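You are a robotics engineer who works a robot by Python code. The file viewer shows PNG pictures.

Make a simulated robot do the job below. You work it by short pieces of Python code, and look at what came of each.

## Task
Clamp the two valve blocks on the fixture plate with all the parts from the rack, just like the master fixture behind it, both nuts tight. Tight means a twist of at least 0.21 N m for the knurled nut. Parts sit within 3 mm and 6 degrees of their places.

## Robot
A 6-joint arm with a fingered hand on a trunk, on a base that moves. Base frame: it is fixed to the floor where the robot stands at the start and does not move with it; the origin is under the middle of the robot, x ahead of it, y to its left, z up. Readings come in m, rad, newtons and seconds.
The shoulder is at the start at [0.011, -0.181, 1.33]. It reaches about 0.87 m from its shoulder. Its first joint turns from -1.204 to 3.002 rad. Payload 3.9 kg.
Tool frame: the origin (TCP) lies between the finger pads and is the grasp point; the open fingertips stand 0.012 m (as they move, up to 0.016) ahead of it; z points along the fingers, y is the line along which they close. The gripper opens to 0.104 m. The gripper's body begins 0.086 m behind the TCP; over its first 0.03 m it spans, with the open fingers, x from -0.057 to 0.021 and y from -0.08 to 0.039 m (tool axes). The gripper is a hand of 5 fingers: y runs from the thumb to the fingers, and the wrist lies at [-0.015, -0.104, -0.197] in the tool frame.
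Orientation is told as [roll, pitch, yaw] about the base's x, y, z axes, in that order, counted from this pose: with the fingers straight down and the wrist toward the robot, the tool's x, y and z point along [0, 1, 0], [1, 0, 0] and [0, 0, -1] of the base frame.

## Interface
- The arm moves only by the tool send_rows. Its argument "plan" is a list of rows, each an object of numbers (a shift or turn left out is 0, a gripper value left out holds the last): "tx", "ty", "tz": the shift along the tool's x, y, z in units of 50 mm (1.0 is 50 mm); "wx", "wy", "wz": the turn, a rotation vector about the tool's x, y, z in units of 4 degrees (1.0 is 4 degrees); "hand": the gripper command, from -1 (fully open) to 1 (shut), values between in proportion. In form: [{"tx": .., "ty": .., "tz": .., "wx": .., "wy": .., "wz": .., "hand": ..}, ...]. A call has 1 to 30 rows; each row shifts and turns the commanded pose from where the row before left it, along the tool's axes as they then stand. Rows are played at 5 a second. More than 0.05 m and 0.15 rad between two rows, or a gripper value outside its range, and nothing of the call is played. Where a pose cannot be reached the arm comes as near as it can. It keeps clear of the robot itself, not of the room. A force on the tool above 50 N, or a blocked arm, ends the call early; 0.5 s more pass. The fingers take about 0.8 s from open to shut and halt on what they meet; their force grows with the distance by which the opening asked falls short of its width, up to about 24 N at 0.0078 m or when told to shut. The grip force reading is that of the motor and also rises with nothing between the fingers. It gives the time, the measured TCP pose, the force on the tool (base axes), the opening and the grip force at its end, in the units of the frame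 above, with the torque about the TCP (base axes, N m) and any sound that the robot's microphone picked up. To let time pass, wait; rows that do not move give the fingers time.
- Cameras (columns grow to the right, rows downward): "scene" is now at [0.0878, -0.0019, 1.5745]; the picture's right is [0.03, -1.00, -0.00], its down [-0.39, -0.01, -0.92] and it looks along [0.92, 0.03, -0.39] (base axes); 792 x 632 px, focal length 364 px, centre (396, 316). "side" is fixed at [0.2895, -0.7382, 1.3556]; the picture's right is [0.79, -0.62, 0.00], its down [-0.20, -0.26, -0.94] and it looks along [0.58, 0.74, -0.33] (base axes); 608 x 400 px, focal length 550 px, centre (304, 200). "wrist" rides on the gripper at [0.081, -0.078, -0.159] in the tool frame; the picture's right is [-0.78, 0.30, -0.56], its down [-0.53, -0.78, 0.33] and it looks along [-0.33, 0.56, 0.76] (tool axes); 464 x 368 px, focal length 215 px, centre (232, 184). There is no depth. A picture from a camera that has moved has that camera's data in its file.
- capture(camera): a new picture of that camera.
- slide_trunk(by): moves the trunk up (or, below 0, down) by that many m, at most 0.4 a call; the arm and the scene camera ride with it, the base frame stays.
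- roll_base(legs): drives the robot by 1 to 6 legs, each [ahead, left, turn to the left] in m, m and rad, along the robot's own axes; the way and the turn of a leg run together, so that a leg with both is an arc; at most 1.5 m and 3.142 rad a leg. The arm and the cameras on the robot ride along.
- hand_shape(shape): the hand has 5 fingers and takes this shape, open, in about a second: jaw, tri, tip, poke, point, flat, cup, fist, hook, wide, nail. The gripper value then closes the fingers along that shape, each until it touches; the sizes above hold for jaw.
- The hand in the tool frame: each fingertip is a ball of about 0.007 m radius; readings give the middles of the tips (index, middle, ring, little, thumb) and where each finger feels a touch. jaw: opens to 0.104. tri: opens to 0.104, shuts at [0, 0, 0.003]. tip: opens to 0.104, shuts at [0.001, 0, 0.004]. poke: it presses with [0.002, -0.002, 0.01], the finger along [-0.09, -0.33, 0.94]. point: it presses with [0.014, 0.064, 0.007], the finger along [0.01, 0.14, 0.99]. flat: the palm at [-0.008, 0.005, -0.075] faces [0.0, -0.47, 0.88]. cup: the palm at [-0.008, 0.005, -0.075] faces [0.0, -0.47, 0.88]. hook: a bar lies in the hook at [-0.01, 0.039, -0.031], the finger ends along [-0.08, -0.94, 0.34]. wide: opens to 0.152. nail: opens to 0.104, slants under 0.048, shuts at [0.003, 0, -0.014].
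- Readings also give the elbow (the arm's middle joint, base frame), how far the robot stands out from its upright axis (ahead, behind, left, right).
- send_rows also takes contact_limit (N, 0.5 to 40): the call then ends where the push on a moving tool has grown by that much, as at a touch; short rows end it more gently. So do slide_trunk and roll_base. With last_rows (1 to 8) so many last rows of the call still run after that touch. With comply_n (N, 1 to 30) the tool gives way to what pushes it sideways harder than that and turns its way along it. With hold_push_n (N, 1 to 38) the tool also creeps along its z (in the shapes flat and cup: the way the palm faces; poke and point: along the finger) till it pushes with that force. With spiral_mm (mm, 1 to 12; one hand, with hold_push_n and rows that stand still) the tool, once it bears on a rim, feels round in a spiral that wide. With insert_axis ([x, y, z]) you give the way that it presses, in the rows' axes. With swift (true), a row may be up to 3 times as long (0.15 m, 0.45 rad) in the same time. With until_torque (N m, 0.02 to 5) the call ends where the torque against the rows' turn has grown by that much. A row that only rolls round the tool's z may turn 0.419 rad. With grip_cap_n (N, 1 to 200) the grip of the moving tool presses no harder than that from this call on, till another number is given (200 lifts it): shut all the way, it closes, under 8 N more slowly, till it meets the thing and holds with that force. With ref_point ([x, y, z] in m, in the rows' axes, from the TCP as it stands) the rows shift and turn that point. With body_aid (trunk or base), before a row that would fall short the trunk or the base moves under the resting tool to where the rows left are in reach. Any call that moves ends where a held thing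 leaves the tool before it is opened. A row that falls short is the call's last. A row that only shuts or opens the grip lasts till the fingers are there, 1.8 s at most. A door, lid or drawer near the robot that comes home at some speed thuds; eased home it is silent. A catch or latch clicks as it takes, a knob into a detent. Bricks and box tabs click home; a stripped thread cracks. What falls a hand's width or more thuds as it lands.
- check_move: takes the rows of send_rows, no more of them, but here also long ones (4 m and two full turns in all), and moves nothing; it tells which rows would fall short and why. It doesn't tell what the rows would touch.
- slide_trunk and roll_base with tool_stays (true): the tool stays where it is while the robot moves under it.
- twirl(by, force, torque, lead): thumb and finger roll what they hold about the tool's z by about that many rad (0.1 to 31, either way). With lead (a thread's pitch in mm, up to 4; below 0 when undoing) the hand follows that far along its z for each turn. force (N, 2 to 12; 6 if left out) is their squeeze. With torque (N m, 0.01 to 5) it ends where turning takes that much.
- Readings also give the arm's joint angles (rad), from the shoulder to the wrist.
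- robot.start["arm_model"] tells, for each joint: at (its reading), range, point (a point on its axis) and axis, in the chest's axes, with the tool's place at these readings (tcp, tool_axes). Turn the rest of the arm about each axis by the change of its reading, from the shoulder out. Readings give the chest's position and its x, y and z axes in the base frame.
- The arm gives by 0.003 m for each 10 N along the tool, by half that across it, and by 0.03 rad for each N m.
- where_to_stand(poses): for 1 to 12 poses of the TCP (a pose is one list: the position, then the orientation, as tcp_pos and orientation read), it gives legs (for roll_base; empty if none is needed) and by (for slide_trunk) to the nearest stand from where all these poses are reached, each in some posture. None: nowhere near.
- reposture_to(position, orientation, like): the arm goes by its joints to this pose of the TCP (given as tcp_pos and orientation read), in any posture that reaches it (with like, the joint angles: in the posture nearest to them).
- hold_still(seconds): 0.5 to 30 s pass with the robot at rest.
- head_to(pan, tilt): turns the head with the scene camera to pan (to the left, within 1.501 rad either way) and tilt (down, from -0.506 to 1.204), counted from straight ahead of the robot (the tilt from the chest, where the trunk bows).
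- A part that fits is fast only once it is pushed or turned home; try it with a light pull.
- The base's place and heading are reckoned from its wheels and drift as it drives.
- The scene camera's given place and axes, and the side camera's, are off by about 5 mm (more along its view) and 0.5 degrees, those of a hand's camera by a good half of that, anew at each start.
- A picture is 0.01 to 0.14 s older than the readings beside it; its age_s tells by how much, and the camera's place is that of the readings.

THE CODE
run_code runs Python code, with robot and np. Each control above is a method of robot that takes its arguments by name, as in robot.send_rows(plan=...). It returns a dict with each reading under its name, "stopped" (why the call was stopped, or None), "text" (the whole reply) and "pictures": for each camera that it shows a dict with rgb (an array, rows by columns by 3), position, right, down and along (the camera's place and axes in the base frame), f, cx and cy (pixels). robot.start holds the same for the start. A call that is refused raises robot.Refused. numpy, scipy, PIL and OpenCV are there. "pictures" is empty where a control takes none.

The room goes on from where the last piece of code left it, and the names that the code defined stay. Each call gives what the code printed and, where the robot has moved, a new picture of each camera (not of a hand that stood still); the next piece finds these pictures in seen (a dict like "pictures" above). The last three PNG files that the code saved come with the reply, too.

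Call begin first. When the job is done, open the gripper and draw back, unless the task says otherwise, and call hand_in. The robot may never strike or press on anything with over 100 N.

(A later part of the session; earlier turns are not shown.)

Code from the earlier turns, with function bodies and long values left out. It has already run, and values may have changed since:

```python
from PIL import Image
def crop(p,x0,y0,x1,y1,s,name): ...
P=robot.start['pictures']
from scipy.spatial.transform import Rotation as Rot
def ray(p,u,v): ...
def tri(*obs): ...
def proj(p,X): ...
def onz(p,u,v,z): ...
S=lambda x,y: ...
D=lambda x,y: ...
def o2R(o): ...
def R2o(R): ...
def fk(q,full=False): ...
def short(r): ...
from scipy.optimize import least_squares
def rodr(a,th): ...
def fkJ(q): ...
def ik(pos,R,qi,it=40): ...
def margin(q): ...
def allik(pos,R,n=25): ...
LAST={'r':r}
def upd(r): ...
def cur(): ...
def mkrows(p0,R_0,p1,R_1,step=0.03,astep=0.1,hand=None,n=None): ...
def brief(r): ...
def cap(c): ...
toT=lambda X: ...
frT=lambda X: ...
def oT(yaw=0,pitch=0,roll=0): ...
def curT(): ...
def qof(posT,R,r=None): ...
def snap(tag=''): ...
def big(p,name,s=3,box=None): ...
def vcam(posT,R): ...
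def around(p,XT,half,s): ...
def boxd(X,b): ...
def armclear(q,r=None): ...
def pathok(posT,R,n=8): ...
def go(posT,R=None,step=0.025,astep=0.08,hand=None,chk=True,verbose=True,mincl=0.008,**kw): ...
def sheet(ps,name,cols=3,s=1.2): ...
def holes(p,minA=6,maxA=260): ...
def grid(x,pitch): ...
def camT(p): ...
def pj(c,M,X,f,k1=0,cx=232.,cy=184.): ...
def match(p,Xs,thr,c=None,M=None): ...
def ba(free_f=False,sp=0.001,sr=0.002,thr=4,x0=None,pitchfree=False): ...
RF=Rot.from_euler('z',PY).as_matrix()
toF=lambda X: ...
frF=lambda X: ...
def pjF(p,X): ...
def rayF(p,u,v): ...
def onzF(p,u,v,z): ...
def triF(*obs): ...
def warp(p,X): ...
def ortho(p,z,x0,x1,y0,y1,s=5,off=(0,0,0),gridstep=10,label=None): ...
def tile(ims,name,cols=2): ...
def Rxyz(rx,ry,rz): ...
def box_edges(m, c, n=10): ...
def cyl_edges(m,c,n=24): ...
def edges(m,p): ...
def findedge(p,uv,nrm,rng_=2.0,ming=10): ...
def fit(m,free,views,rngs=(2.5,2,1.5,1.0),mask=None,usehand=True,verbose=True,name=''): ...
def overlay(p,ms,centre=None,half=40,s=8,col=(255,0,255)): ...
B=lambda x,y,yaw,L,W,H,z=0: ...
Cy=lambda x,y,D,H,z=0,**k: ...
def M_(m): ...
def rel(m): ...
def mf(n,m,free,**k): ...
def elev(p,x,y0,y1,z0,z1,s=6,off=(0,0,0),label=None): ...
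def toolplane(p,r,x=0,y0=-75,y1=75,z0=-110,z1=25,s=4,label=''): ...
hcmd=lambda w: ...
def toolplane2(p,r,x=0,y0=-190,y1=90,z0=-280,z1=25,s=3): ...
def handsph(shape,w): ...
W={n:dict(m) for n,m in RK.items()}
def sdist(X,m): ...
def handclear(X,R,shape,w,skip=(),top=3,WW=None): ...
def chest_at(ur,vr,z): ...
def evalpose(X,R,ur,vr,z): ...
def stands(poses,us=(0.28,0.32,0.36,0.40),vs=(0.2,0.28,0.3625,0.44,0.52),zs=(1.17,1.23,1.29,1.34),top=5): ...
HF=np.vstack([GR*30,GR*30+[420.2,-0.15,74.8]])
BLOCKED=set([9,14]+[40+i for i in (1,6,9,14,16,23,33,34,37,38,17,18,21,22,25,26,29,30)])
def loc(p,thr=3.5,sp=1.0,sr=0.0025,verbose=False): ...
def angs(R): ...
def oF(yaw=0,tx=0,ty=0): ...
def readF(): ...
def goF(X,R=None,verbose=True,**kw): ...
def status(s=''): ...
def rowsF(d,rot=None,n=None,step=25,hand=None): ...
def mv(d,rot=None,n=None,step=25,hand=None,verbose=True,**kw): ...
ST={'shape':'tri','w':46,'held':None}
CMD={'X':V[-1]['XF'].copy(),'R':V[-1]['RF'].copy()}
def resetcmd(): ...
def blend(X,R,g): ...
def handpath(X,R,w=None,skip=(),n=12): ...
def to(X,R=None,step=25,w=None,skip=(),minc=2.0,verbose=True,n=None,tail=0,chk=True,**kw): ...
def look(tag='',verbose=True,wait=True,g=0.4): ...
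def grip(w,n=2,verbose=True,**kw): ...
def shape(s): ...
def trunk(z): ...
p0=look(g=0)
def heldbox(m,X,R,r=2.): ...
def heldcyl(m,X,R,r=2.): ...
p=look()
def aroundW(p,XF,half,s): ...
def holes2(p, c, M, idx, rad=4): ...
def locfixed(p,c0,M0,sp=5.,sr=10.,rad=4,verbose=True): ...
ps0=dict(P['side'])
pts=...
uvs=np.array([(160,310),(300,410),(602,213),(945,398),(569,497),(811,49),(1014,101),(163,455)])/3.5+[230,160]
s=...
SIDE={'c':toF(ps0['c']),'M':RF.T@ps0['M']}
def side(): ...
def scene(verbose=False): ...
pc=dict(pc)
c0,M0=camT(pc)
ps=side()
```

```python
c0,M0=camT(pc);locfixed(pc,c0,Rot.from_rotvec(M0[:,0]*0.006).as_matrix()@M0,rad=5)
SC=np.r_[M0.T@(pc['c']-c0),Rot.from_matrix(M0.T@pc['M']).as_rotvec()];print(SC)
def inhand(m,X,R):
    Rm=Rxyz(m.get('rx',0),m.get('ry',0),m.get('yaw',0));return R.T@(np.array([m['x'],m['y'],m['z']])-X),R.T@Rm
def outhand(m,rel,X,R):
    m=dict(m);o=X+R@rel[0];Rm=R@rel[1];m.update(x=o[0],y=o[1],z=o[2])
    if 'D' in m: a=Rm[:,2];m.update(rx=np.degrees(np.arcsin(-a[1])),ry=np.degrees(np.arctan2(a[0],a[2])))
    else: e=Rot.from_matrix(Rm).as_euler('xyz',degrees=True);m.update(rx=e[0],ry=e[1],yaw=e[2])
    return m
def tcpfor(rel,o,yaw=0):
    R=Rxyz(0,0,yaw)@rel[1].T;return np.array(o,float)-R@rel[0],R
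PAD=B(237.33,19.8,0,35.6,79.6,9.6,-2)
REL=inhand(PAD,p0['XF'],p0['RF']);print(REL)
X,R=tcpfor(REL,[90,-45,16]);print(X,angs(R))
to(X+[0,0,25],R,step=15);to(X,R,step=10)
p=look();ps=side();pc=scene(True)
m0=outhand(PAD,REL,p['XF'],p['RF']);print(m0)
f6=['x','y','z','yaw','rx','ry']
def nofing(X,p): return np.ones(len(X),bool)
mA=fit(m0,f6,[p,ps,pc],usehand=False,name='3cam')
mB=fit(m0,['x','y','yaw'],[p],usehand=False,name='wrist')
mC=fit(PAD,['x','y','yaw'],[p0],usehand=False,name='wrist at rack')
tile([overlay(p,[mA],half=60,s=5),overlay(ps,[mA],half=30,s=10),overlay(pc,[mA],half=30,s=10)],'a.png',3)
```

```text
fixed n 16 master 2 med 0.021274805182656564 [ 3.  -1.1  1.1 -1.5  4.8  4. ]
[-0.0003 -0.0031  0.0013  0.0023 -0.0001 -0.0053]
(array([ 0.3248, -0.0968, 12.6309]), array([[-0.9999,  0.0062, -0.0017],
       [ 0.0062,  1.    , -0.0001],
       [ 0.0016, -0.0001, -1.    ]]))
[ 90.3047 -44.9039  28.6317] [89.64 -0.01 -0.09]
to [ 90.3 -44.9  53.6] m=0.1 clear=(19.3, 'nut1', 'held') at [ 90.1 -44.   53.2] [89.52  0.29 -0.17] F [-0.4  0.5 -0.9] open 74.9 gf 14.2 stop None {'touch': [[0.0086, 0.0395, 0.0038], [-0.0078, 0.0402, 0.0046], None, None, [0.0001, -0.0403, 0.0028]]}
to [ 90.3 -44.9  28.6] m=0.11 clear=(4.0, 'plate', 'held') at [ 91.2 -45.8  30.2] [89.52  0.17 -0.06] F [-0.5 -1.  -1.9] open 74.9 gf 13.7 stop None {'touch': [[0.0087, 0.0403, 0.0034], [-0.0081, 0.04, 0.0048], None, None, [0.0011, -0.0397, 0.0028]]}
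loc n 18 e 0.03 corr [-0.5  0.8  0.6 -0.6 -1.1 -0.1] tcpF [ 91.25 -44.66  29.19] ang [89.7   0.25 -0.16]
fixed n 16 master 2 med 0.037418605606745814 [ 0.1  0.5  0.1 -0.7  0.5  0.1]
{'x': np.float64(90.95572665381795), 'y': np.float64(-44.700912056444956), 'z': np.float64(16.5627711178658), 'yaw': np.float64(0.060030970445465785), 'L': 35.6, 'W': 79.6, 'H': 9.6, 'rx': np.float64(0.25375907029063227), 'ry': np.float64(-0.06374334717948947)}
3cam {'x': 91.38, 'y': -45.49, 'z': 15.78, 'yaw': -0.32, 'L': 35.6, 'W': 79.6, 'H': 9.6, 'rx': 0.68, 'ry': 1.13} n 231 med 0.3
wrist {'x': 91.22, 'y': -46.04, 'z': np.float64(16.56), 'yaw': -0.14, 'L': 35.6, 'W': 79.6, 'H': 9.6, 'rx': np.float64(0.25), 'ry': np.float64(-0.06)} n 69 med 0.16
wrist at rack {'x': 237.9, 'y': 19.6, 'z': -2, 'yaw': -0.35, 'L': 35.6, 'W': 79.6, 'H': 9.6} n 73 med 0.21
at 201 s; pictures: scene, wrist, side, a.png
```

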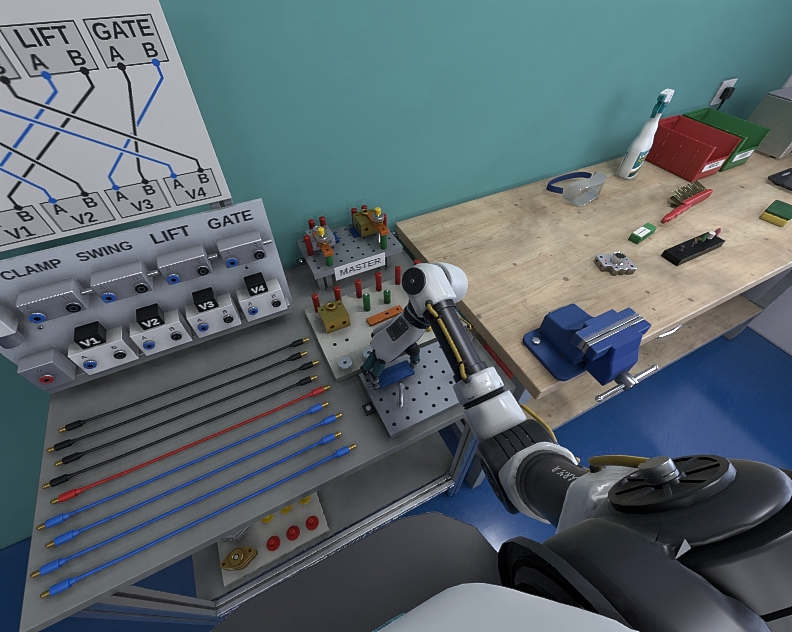

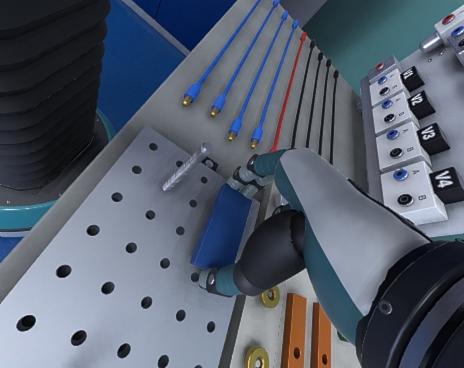

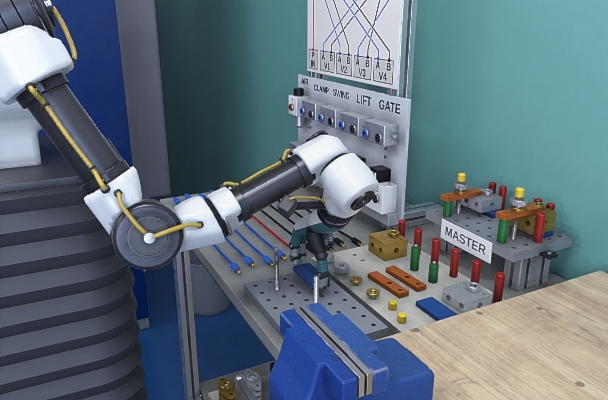

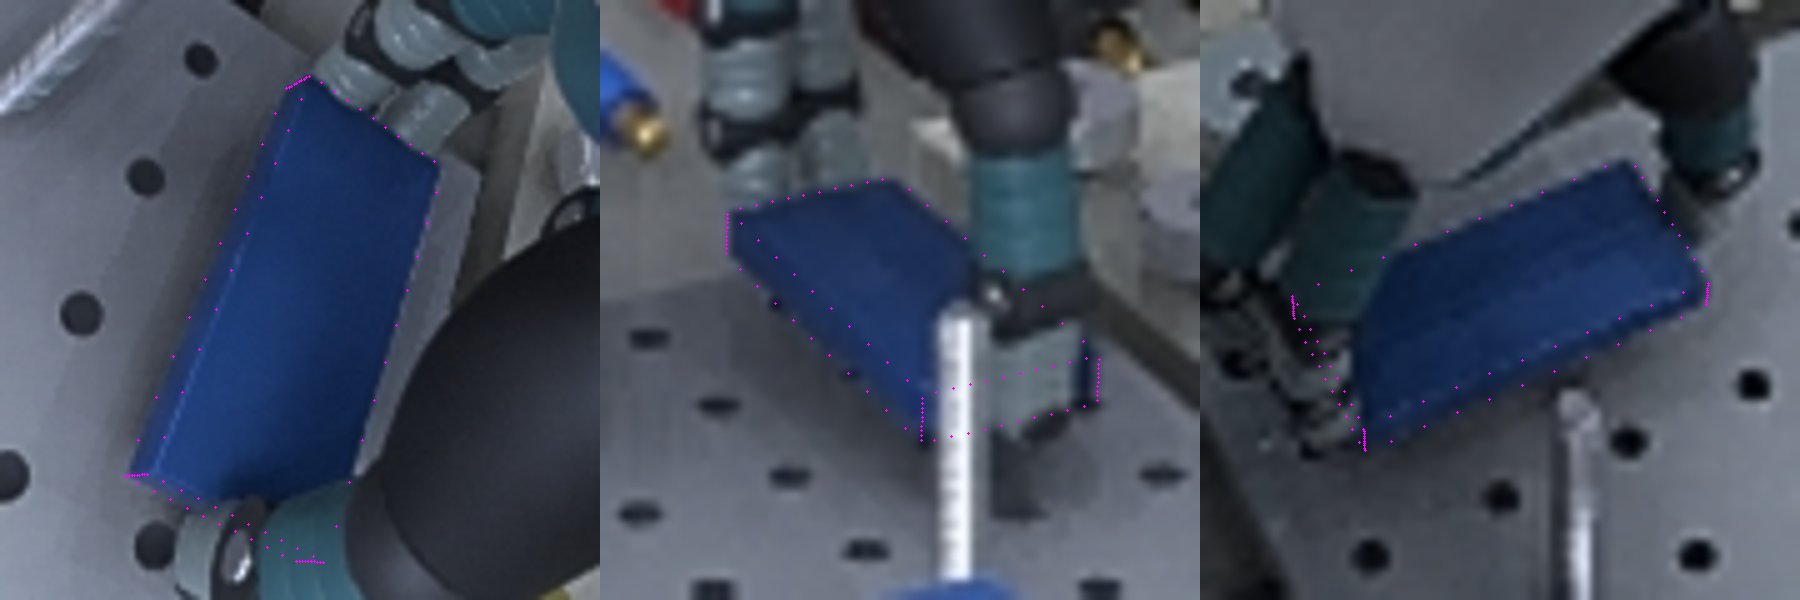

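```python
def servo(X,R,tol=0.35,tries=4,ztol=1.5):
    for k in range(tries):
        p=look(g=0,verbose=False);e=X-p['XF']
        if np.hypot(*e[:2])<tol and abs(e[2])<ztol: break
        if k==0: blend(p['XF'],p['RF'],0.6)
        else: blend(p['XF'],p['RF'],0.5)
        to(X,R,chk=False,verbose=False)
    else: p=look(g=0,verbose=False);e=X-p['XF']
    print('servo',k,'err',np.round(-e,2),'n',p['n'],'cmd-X',np.round(CMD['X']-X,2));return p
m1=dict(m0);m1.update(x=91.1,y=-45.6,z=16.0,yaw=0)
REL=inhand(m1,p['XF'],p['RF'])
X,R=tcpfor(REL,[90,-45,11]);print(X,angs(R))
to(X,R,chk=False);p=servo(X,R)
r=to(X-[0,0,13],R,chk=False,step=1.5,contact_limit=3)
p=look(g=0);print(outhand(PAD,REL,p['XF'],p['RF']))
```

```text
[ 90.1621 -44.0042  24.1889] [89.7  -0.01 -0.09]
to [ 90.2 -44.   24.2] m=False clear=None at [ 90.8 -44.9  25.7] [90.15 -0.06  0.06] F [ 0.4  0.8 -1.6] open 75.0 gf 14.0 stop None {'touch': [[0.0087, 0.0403, 0.0041], [-0.0083, 0.0402, 0.0045], None, None, [0.0002, -0.0401, 0.0026]]}
servo 2 err [ 0.07  0.17 -0.05] n 19 cmd-X [-0.13  0.09  0.1 ]
to [ 90.2 -44.   11.2] m=False clear=None at [ 90.3 -45.3  13.8] [89.8   0.28 -0.52] F [ 0.9  0.1 -1.6] open 75.9 gf 14.2 stop stopped in row 9: the force on the tool changed by as much as was asked; the commanded pose now lies on the row's line, as far along as the tool got {'touch': [[0.0072, 0.0398, 0.0041], [-0.009, 0.04, 0.0055], None, None, [-0.0002, -0.0403, 0.0028]], 'stopped in row 9': "the force on the tool changed by as much as was asked; the commanded pose now lies on the row's line, as far along as the tool got"}
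loc n 18 e 0.04 corr [-0.4  0.6 -1.4  3.3 -2.8  0.1] tcpF [ 90.2  -44.84  14.03] ang [89.72  0.09 -0.24]
{'x': np.float64(90.06669112123852), 'y': np.float64(-45.811813065704975), 'z': np.float64(0.8339280176350847), 'yaw': np.float64(0.012501992989392422), 'L': 35.6, 'W': 79.6, 'H': 9.6, 'rx': np.float64(0.09973955898102248), 'ry': np.float64(-0.14382681560040528)}
at 206 s; pictures: scene, wrist, side
```

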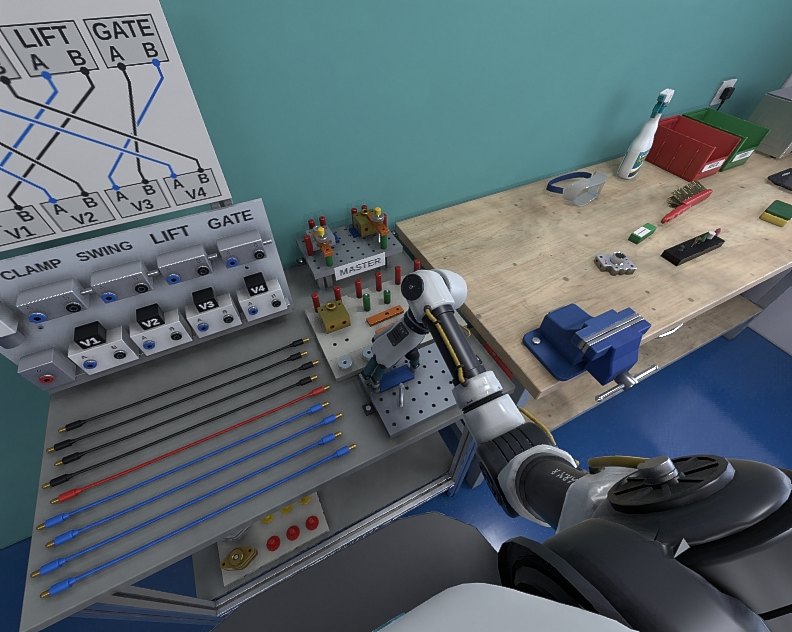

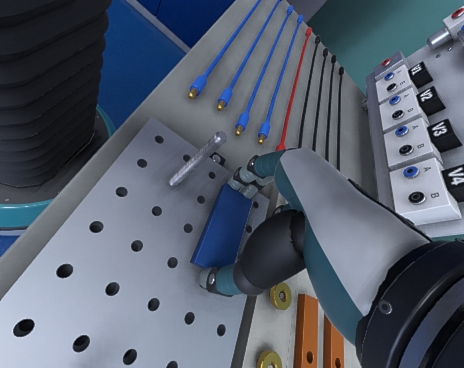

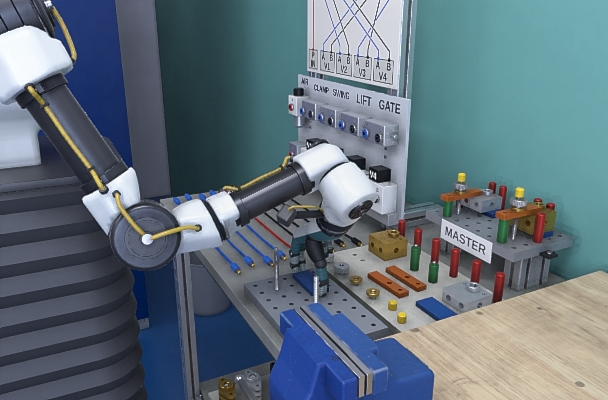

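```python
CMD['X'],CMD['R']=p['XF'].copy(),p['RF'].copy()
r=to(CMD['X']+[0,0.3,-1.8],chk=False,n=2,tail=3)
p=look(g=0)
grip(92)
ST['held']=None;W['padL']=B(90,-45,0,36,80,10,0)
to(CMD['X']+[0,0,35],skip=('plate',),step=10)
p=look();ps=side();pc=scene()
m=fit(B(90,-45,0,35.6,79.6,9.6,0),f6,[p,ps,pc],usehand=False,name='padL')
tile([overlay(p,[m],half=60,s=5),overlay(ps,[m],half=30,s=10),overlay(pc,[m],half=30,s=10)],'a.png',3)
```

```text
to [ 90.2 -44.5  12.2] m=False clear=None at [ 90.5 -45.   13.5] [89.69  0.05 -0.46] F [ 0.1 -0.5  2.6] open 76.3 gf 13.9 stop None {'touch': [[0.0078, 0.0399, 0.005], [-0.0082, 0.0414, 0.0068], None, None, [-0.0005, -0.0399, 0.0033]]}
loc n 17 e 0.03 corr [ 0.8  1.3 -0.1  0.  -1.   0.2] tcpF [ 89.9  -44.3   13.71] ang [89.68  0.11 -0.32]
grip at [ 90.  -43.5  13.1] [89.69  0.28 -0.35] F [-0.1 -0.4  2.5] open 92.3 gf 0.1 stop None {'touch': [None, [-0.0097, 0.0587, 0.0123], None, None, None]}
   tips [[9.2, 53.6, 4.0], [-9.6, 54.8, 4.3], [0.2, -54.6, 2.5]]
to [ 90.2 -44.6  47.4] m=0.11 clear=(5.9, 'padL', 'thumb') at [ 89.7 -43.9  46.8] [89.74  0.06 -0.29] F [-0.3  0.3  0.7] open 91.0 gf 0.1 stop None 
loc n 21 e 0.03 corr [ 0.3  0.1  0.1 -1.  -1.3 -0.5] tcpF [ 89.24 -43.52  47.5 ] ang [89.67  0.17 -0.37]
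padL {'x': 90.13, 'y': -45.19, 'z': -0.08, 'yaw': -1.1, 'L': 35.6, 'W': 79.6, 'H': 9.6, 'rx': -0.31, 'ry': -0.26} n 265 med 0.22
at 212 s; pictures: scene, wrist, side, a.png
```

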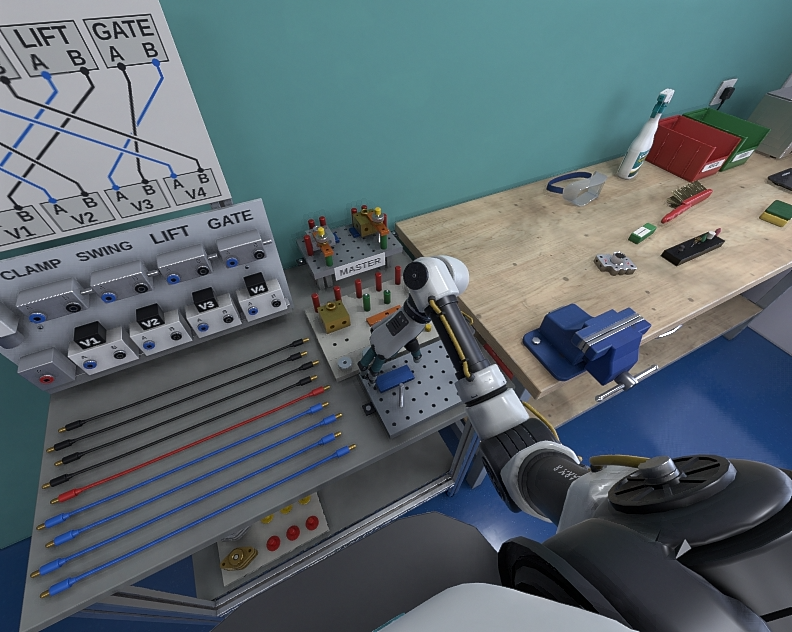

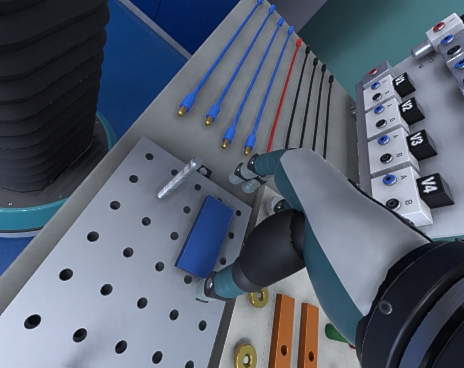

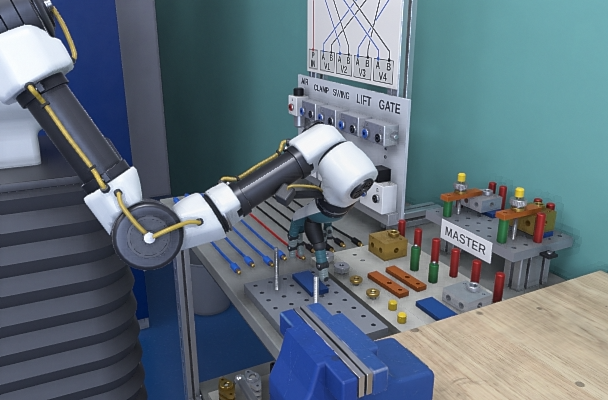

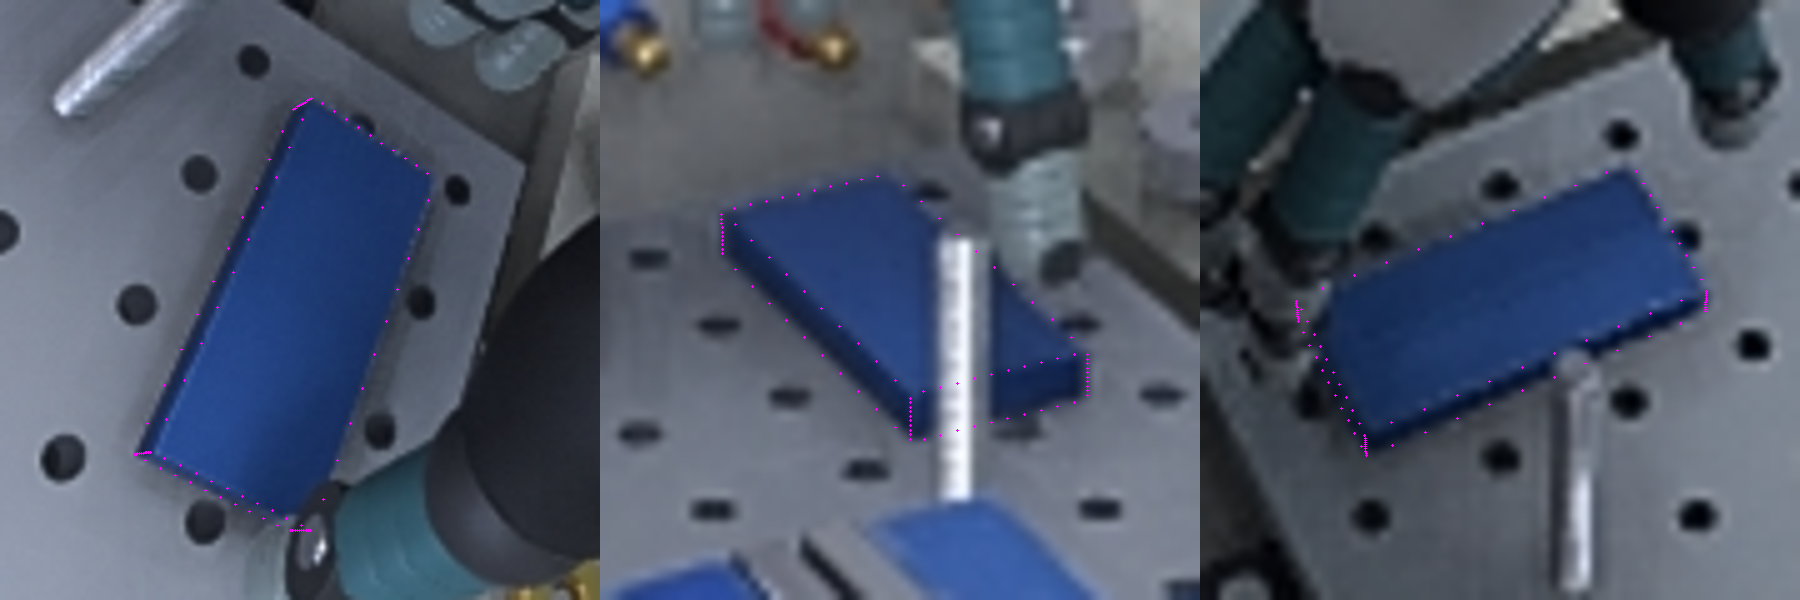

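```python
W['master']=B(480,-105,0,157,244,40,36)
W['mL']=B(470,-30,0,125,24,46,75);W['mR']=B(470,-180,0,125,24,58,75);W['mtop']=B(495,-105,0,120,226,100,75)
for n,yy in zip(range(6),(35,-21,-77,-133,-189,-245)): W['red%d'%n].update(x=355.15,y=yy-0.1,z=-2,H=55,D=15)
BLOCKED|={24,25,26,27}
UR,VR=0.4036,0.3625
for n in range(6):
    m=W['red%d'%n];X=np.array([m['x'],m['y'],48.])
    for yaw in (0,-20,-40):
        print(n,yaw,'tri',handclear(X,oF(yaw),'tri',27,skip=('red%d'%n,),top=2),'tip',handclear(X,oF(yaw),'tip',27,skip=('red%d'%n,),top=1),[(z,round(float(evalpose(X,oF(yaw),UR,VR,z)[0]),2),evalpose(X,oF(yaw),UR,VR,z)[1]) for z in (1.18,1.22,1.26,1.3)])
```

```text
0 0 tri [(1.2, 'master', 'middle'), (2.5, 'brass', 'thumb')] tip [(2.5, 'brass', 'thumb')] [(1.18, 0.22, 0.026), (1.22, 0.23, 0.026), (1.26, 0.24, 0.026), (1.3, 0.25, 0.026)]
0 -20 tri [(-1.6, 'master', 'middle'), (3.3, 'brass', 'thumb')] tip [(3.3, 'brass', 'thumb')] [(1.18, 0.16, -0.003), (1.22, 0.17, -0.003), (1.26, 0.19, -0.003), (1.3, 0.2, -0.003)]
0 -40 tri [(-32.5, 'panel', 'body'), (6.6, 'master', 'index')] tip [(-32.5, 'panel', 'body')] [(1.18, 0.12, -0.03), (1.22, 0.14, -0.03), (1.26, 0.15, -0.03), (1.3, 0.14, -0.03)]
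1 0 tri [(-7.5, 'master', 'middle'), (-4.6, 'mL', 'middle')] tip [(2.6, 'brass', 'thumb')] [(1.18, 0.33, 0.011), (1.22, 0.34, 0.03), (1.26, 0.34, 0.03), (1.3, 0.34, 0.03)]
1 -20 tri [(-1.6, 'master', 'middle'), (2.3, 'mL', 'middle')] tip [(3.1, 'brass', 'thumb')] [(1.18, 0.27, -0.004), (1.22, 0.27, -0.004), (1.26, 0.28, -0.004), (1.3, 0.29, -0.004)]
1 -40 tri [(-26.1, 'panel', 'body'), (5.3, 'brass', 'thumb')] tip [(-26.1, 'panel', 'body')] [(1.18, 0.22, -0.03), (1.22, 0.23, -0.03), (1.26, 0.24, -0.03), (1.3, 0.25, -0.03)]
2 0 tri [(-7.5, 'master', 'middle'), (10.9, 'greenT', 'thumb')] tip [(4.7, 'master', 'index')] [(1.18, 0.45, 0.007), (1.22, 0.45, 0.043), (1.26, 0.44, 0.047), (1.3, 0.44, 0.047)]
2 -20 tri [(-1.6, 'master', 'middle'), (13.9, 'greenT', 'thumb')] tip [(5.5, 'master', 'index')] [(1.18, 0.38, 0.008), (1.22, 0.38, 0.027), (1.26, 0.38, 0.027), (1.3, 0.38, 0.027)]
2 -40 tri [(6.1, 'master', 'index'), (19.5, 'red3', 'middle')] tip [(10.3, 'master', 'index')] [(1.18, 0.32, 0.011), (1.22, 0.33, 0.011), (1.26, 0.33, 0.011), (1.3, 0.34, 0.011)]
3 0 tri [(-7.5, 'master', 'middle'), (14.2, 'greenS', 'thumb')] tip [(4.7, 'master', 'index')] [(1.18, 0.56, 0.014), (1.22, 0.55, 0.046), (1.26, 0.54, 0.046), (1.3, 0.48, 0.046)]
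3 -20 tri [(-1.6, 'master', 'middle'), (5.5, 'mR', 'middle')] tip [(5.5, 'master', 'index')] [(1.18, 0.49, 0.01), (1.22, 0.48, 0.047), (1.26, 0.48, 0.049), (1.3, 0.47, 0.049)]
3 -40 tri [(6.1, 'master', 'index'), (12.6, 'mR', 'middle')] tip [(10.3, 'master', 'index')] [(1.18, 0.43, 0.015), (1.22, 0.42, 0.02), (1.26, 0.42, 0.02), (1.3, 0.24, 0.02)]
4 0 tri [(-7.5, 'master', 'middle'), (-1.0, 'mR', 'middle')] tip [(4.7, 'master', 'index')] [(1.18, 0.65, 0.037), (1.22, 0.64, 0.045), (1.26, 0.49, 0.045), (1.3, -1.0, 0)]
4 -20 tri [(-1.6, 'master', 'middle'), (7.0, 'mR', 'index')] tip [(5.5, 'master', 'index')] [(1.18, 0.59, 0.022), (1.22, 0.58, 0.048), (1.26, 0.57, 0.048), (1.3, -1.0, 0)]
4 -40 tri [(6.1, 'master', 'index'), (13.7, 'mR', 'index')] tip [(10.3, 'master', 'index')] [(1.18, 0.52, 0.02), (1.22, 0.52, 0.02), (1.26, 0.41, 0.02), (1.3, -1.0, 0)]
5 0 tri [(7.0, 'master', 'index'), (13.7, 'alu', 'thumb')] tip [(11.4, 'master', 'index')] [(1.18, 0.64, 0.048), (1.22, 0.31, 0.048), (1.26, -1.0, 0), (1.3, -1.0, 0)]
5 -20 tri [(14.0, 'alu', 'thumb'), (15.3, 'master', 'index')] tip [(14.0, 'alu', 'thumb')] [(1.18, 0.68, 0.047), (1.22, 0.55, 0.047), (1.26, -1.0, 0), (1.3, -1.0, 0)]
5 -40 tri [(15.2, 'alu', 'thumb'), (18.0, 'bench', 'middle')] tip [(15.2, 'alu', 'thumb')] [(1.18, 0.62, 0.019), (1.22, 0.44, 0.019), (1.26, -1.0, 0), (1.3, -1.0, 0)]
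at 212 s; pictures: none, as the robot has not moved
```

```python
to([130,-50,70],step=20)
to([220,-100,110],oF(30))
to([260,-160,110],oF(-15))
shape('tip');grip(28,n=0,verbose=False)
trunk(1.22)
to([355.15,-245.1,90],oF(-15))
p=look()
to([355.15,-245.1,68],oF(-15))
p=look()
m=fit(dict(W['red5'],D=14.7,H=54.7),['x','y'],[p],usehand=False,name='red5')
print(np.round(np.array(LAST['r']['fingertips'])*1000,1))
Image.fromarray(overlay(p,[m],half=60,s=7)).save('a.png')
```

```text
to [130. -50.  70.] m=0.09 clear=(31.0, 'padL', 'thumb') at [130.7 -49.3  69.4] [89.74  0.06 -0.23] F [ 0.1  0.2 -0.4] open 91.0 gf 0.1 stop None 
to [ 220. -100.  110.] m=0.15 clear=(50.2, 'nut1', 'middle') at [ 218.  -101.6  110.4] [29.99 -0.32  0.21] F [ 0.9  0.2 -0.2] open 91.0 gf 0.0 stop None 
to [ 260. -160.  110.] m=0.55 clear=(53.8, 'greenT', 'index') at [ 259.6 -159.4  109.8] [-15.05   0.34   0.15] F [-0.  -0.4  0.3] open 91.0 gf 0.0 stop None 
trunk [0.4528, 0.2743, 1.222] None
to [ 355.2 -245.1   90. ] m=0.42 clear=(28.2, 'red5', 'index') at [ 354.7 -245.9   90.6] [-15.28  -0.24   0.01] F [ 0.3 -0.3  0. ] open 30.4 gf 0.0 stop None 
loc n 11 e 0.03 corr [ 0.7 -0.9  0.5 -1.5 -0.6 -0.1] tcpF [ 355.5  -245.7    90.09] ang [-15.33  -0.17  -0.02]
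to [ 355.2 -245.1   68. ] m=0.62 clear=(10.2, 'red5', 'index') at [ 354.8 -244.9   66.9] [-14.82  -0.11   0.03] F [0.4 0.1 0.5] open 30.4 gf 0.1 stop None 
loc n 11 e 0.05 corr [-0.8  0.  -0.6 -1.7  1.2 -0.7] tcpF [ 356.46 -246.42   66.45] ang [-14.84  -0.1    0.03]
red5 {'x': 355.33, 'y': -244.76, 'z': -2, 'D': 14.7, 'H': 54.7, 'silonly': 1, 'nobot': 1} n 31 med 0.16
[[ -0.2  21.2   3.8]
 [ -8.7  -4.3 -47.1]
 [-25.6  -6.1 -54.8]
 [-35.2  -8.  -62.3]
 [ -0.2 -21.8   3.4]]
at 227 s; pictures: scene, wrist, side, a.png
```

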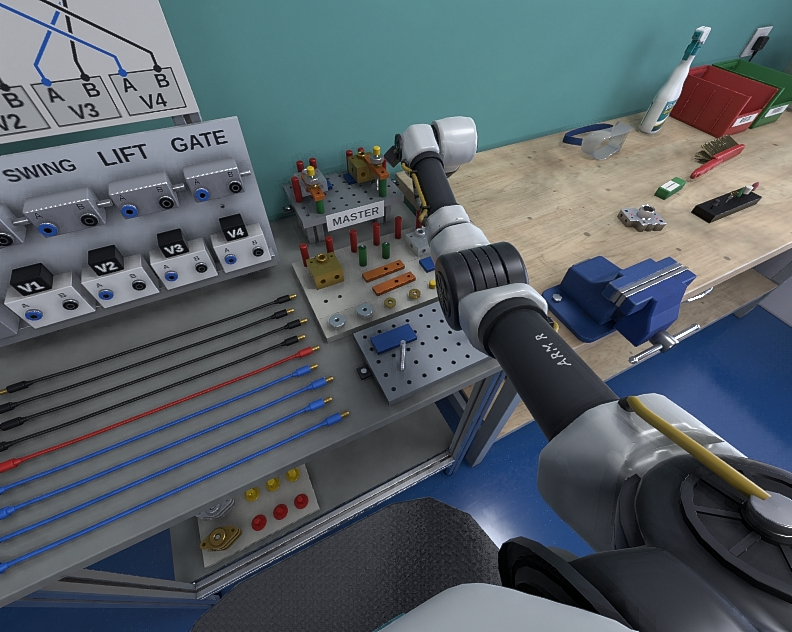

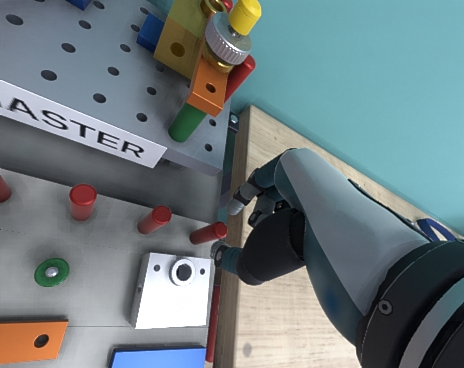

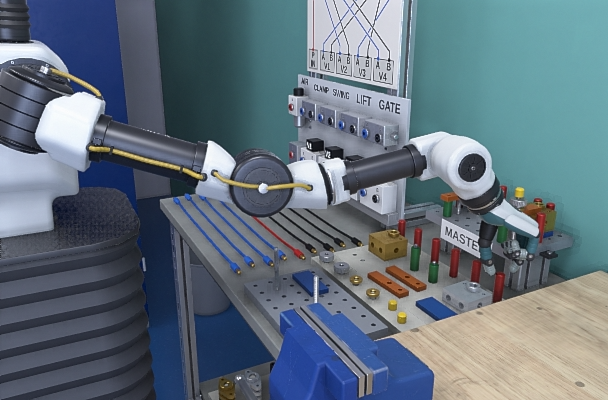

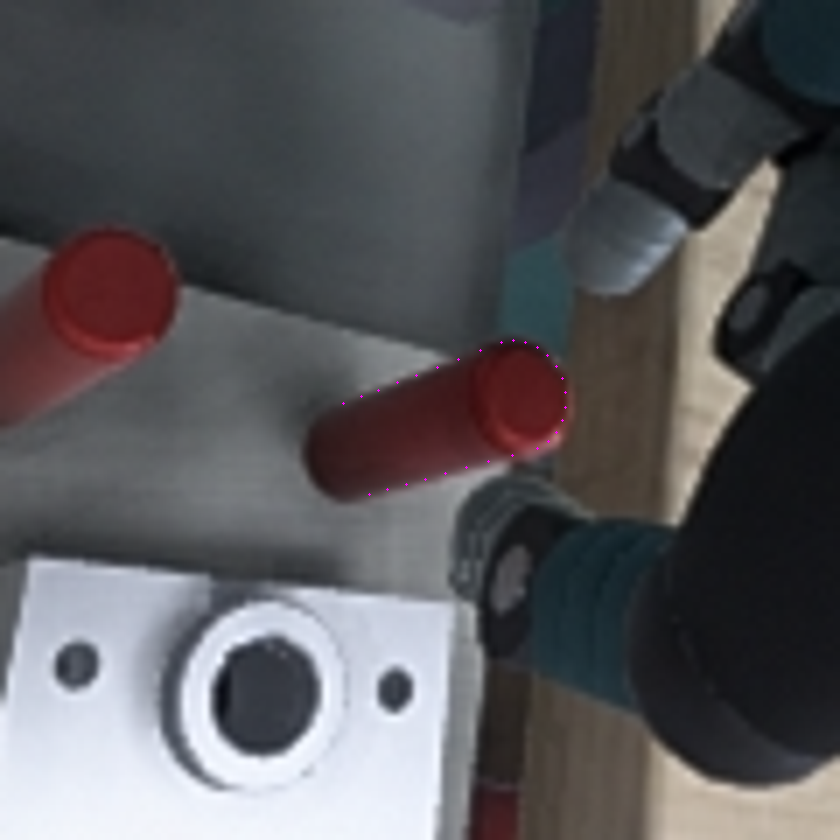

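```python
X=np.array([355.2,-245.0,47]);R=oF(-15)
to(X,R,skip=('red5',),step=10)
p=servo(X,R,tol=0.5)
r=grip(0,n=3,grip_cap_n=14)
p0=look(g=0)
PIN=Cy(355.2,-245.0,14.7,54.7,-2,silonly=1)
REL=inhand(PIN,p0['XF'],p0['RF']);print(REL[0])
r=to(CMD['X']+[0,0,8],chk=False,step=2,contact_limit=10,tail=2)
if not r['stopped']: r=to(CMD['X']+[0,0,17],chk=False,step=4,contact_limit=10,tail=2)
p=look(g=0);ps=side()
m0=outhand(PIN,REL,p['XF'],p['RF'])
tile([overlay(p0,[PIN],half=50,s=6),overlay(p,[m0],half=50,s=6),overlay(ps,[m0],half=30,s=10)],'a.png',3)
```

```text
to [ 355.2 -245.    47. ] m=0.57 clear=(12.9, 'alu', 'thumb') at [ 353.9 -245.3   46.7] [-14.82  -0.11   0.03] F [-0.3  0.4  0.3] open 30.4 gf 0.0 stop None 
servo 1 err [ 0.44 -0.18  0.26] n 8 cmd-X [0.06 0.25 0.22]
grip at [ 355.2 -243.8   48. ] [-15.22  -0.07  -0.04] F [ 0.1 -0.1  0.1] open 12.1 gf 13.8 stop None {'touch': [[0.0002, 0.0077, 0.0039], None, None, None, [0.0002, -0.0074, 0.0019]]}
   tips [[1.5, 12.6, 4.1], [-8.2, -3.6, -58.3], [-0.4, -12.7, 2.2]]
loc n 9 e 0.04 corr [-0.1 -0.4  0.1 -0.6 -0.5 -0.2] tcpF [ 355.43 -244.62   48.1 ] ang [-15.34  -0.05  -0.  ]
[-0.3812 -0.1378 50.1018]
to [ 355.3 -244.8   55.2] m=False clear=None at [ 354.7 -243.4   56.7] [-15.22   0.04  -0.07] F [ 0.5 -0.2 -0.7] open 12.1 gf 14.0 stop None {'touch': [[0.0007, 0.0082, 0.004], None, None, None, [-0.0001, -0.0082, 0.0014]]}
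to [ 355.2 -244.6   72.4] m=False clear=None at [ 354.2 -243.3   74.3] [-15.22  -0.04   0.07] F [-0.2 -0.2 -0.5] open 12.1 gf 14.4 stop None {'touch': [[0.0009, 0.0079, 0.0036], None, None, None, [-0.0001, -0.0079, 0.0026]]}
loc n 12 e 0.04 corr [-1.1  1.1 -0.7 -0.9  1.7 -0.2] tcpF [ 354.43 -244.43   73.84] ang [-15.4   -0.08   0.12]
at 236 s; pictures: scene, wrist, side, a.png
```

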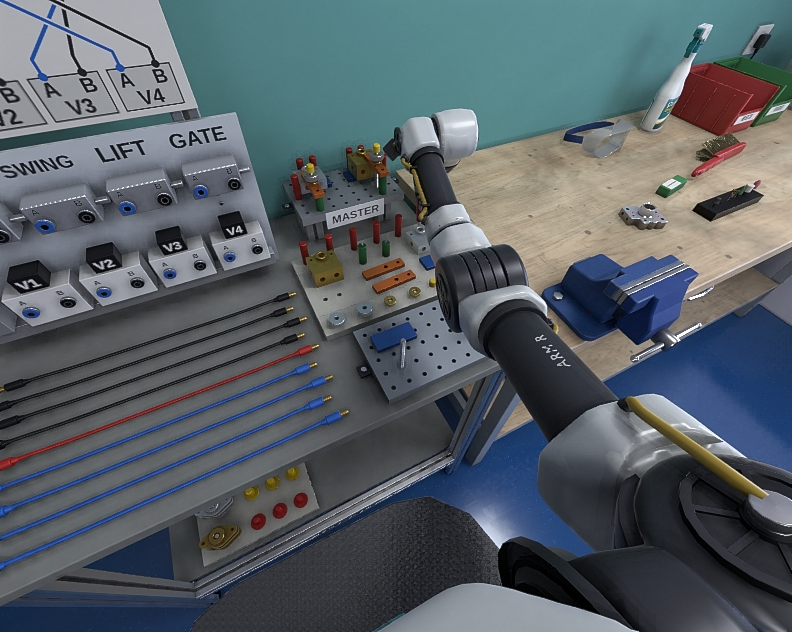

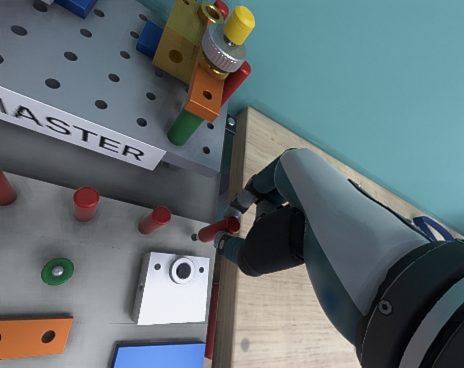

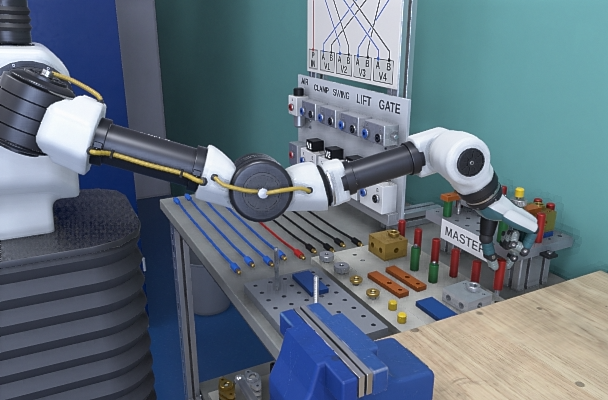

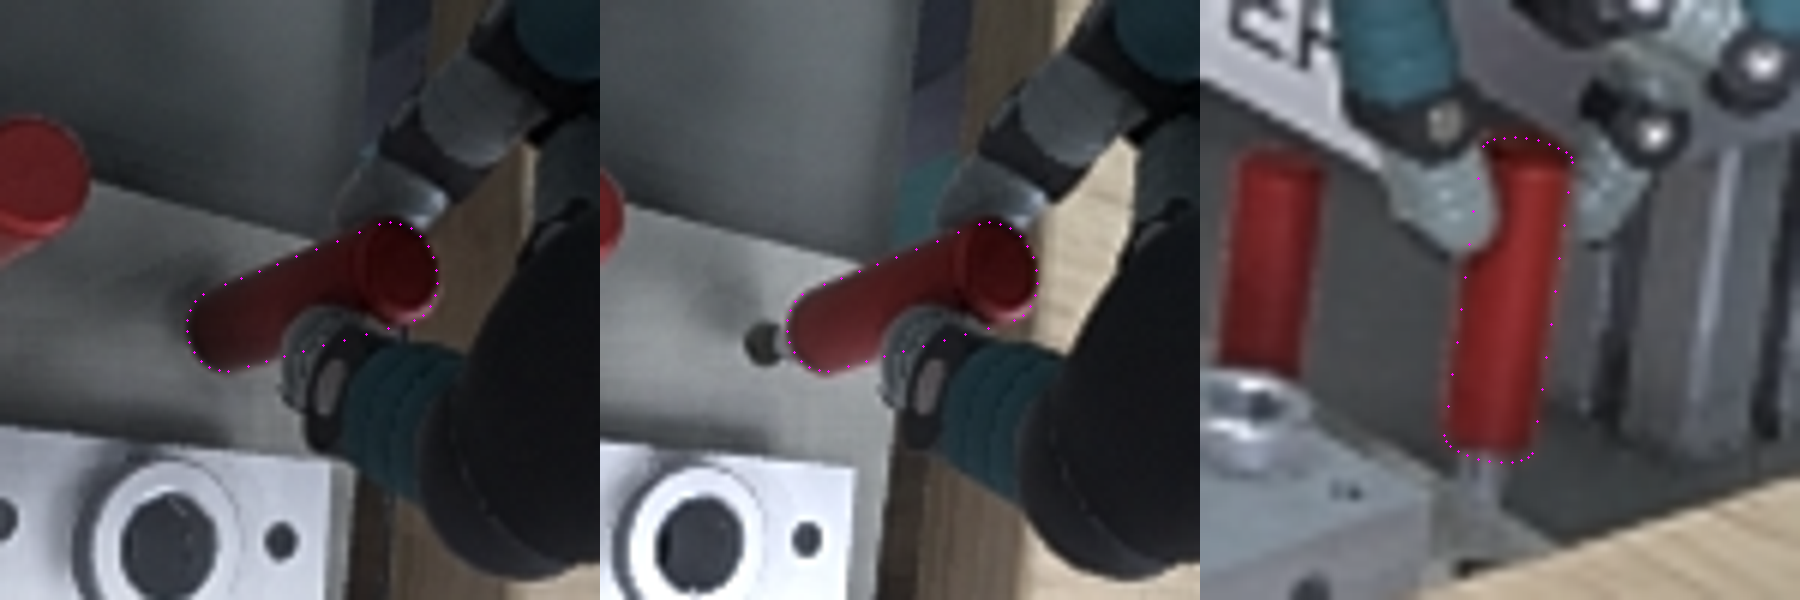

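```python
def tcpforcyl(rel,o,yaw):
    # tool pose that makes the held cylinder upright with its base at o
    R=oF(yaw);a=R@rel[1][:,2];ax=np.cross(a,[0,0,1]);R=Rot.from_rotvec(ax).as_matrix()@R
    return np.array(o,float)-R@rel[0],R
def measure_cyl(M,rel,free=('x','y','z','rx','ry'),cams='wsc',save=True,name=''):
    p=look(g=0,verbose=False);vs=[p]
    if 's' in cams: vs.append(side())
    if 'c' in cams: vs.append(scene())
    m0=outhand(M,rel,p['XF'],p['RF'])
    n_,S=handsph(ST['shape'],ST['w']);Sw=S[:,:3]@p['RF'].T+p['XF']
    def mask(X,pp):
        c=toF(pp['c']);d=X-c;L=np.linalg.norm(d,axis=1);d/=L[:,None]
        t=(Sw-c)@d.T;dist=np.sqrt(np.maximum(((Sw-c)**2).sum(1)[:,None]-t**2,0))
        return ~((dist<S[:,3:4]+1.5)&(t<L[None]+3)).any(0)
    m=fit(m0,list(free),vs,usehand=False,mask=mask,verbose=False,rngs=(2.5,2,1.5,1,1))
    pr=lambda m:{k:round(float(m[k]),2) for k in ('x','y','z','yaw','rx','ry') if k in m}
    print(name,'n',p['n'],'pred',pr(m0),'fit',pr(m))
    if save: tile([overlay(v,[m],half=(50 if v is p else 30),s=(6 if v is p else 10)) for v in vs],'a.png',len(vs))
    return p,m0,m
ST['held']=heldcyl(Cy(355.2,-245,15,69,-16),p0['XF'],p0['RF']);del W['red5'];ST['w']=15
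to([350,-243,125],step=15)
to([200,-90,125],oF(0))
X,R=tcpforcyl(REL,[120,-30,19],0);print(X,angs(R))
to(X+[0,0,30],R);to(X,R,step=12)
p,m0,m=measure_cyl(PIN,REL)
```

```text
to [ 350. -243.  125.] m=0.67 clear=(15.0, 'rack', 'held') at [ 347.6 -242.1  125.4] [-15.22  -0.07  -0.04] F [ 1.1 -0.4 -0.2] open 12.1 gf 13.9 stop None {'touch': [[0.0009, 0.0077, 0.0043], None, None, None, [0.0, -0.0084, 0.0032]]}
to [200. -90. 125.] m=0.16 clear=(28.6, 'red4', 'held') at [199.2 -88.9 125.6] [-0.38 -0.23 -0.28] F [ 0.5  0.4 -0.6] open 12.1 gf 13.8 stop None {'touch': [[0.0008, 0.008, 0.0039], None, None, None, [-0.0006, -0.0081, 0.0031]]}
[120.1238 -29.575   69.1015] [-0.   -0.05 -0.02]
to [120.1 -29.6  99.1] m=0.08 clear=(25.8, 'padL', 'held') at [120.1 -29.   99.2] [ 0.13 -0.11  0.06] F [-0.1 -0.4  0. ] open 12.1 gf 13.7 stop None {'touch': [[0.0003, 0.0081, 0.0041], None, None, None, [0.0001, -0.0082, 0.0026]]}
to [120.1 -29.6  69.1] m=0.09 clear=(4.5, 'padL', 'held') at [119.2 -28.7  67.3] [ 0.13 -0.11  0.06] F [-0.6 -0.7 -0.1] open 12.1 gf 13.6 stop None {'touch': [[0.0009, 0.0083, 0.0043], None, None, None, [0.0003, -0.0084, 0.0037]]}
 n 19 pred {'x': 120.43, 'y': -29.09, 'z': 18.09, 'rx': -0.08, 'ry': 0.07} fit {'x': 120.34, 'y': -27.21, 'z': 20.03, 'rx': 3.46, 'ry': -0.13}
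at 244 s; pictures: scene, wrist, side, a.png
```

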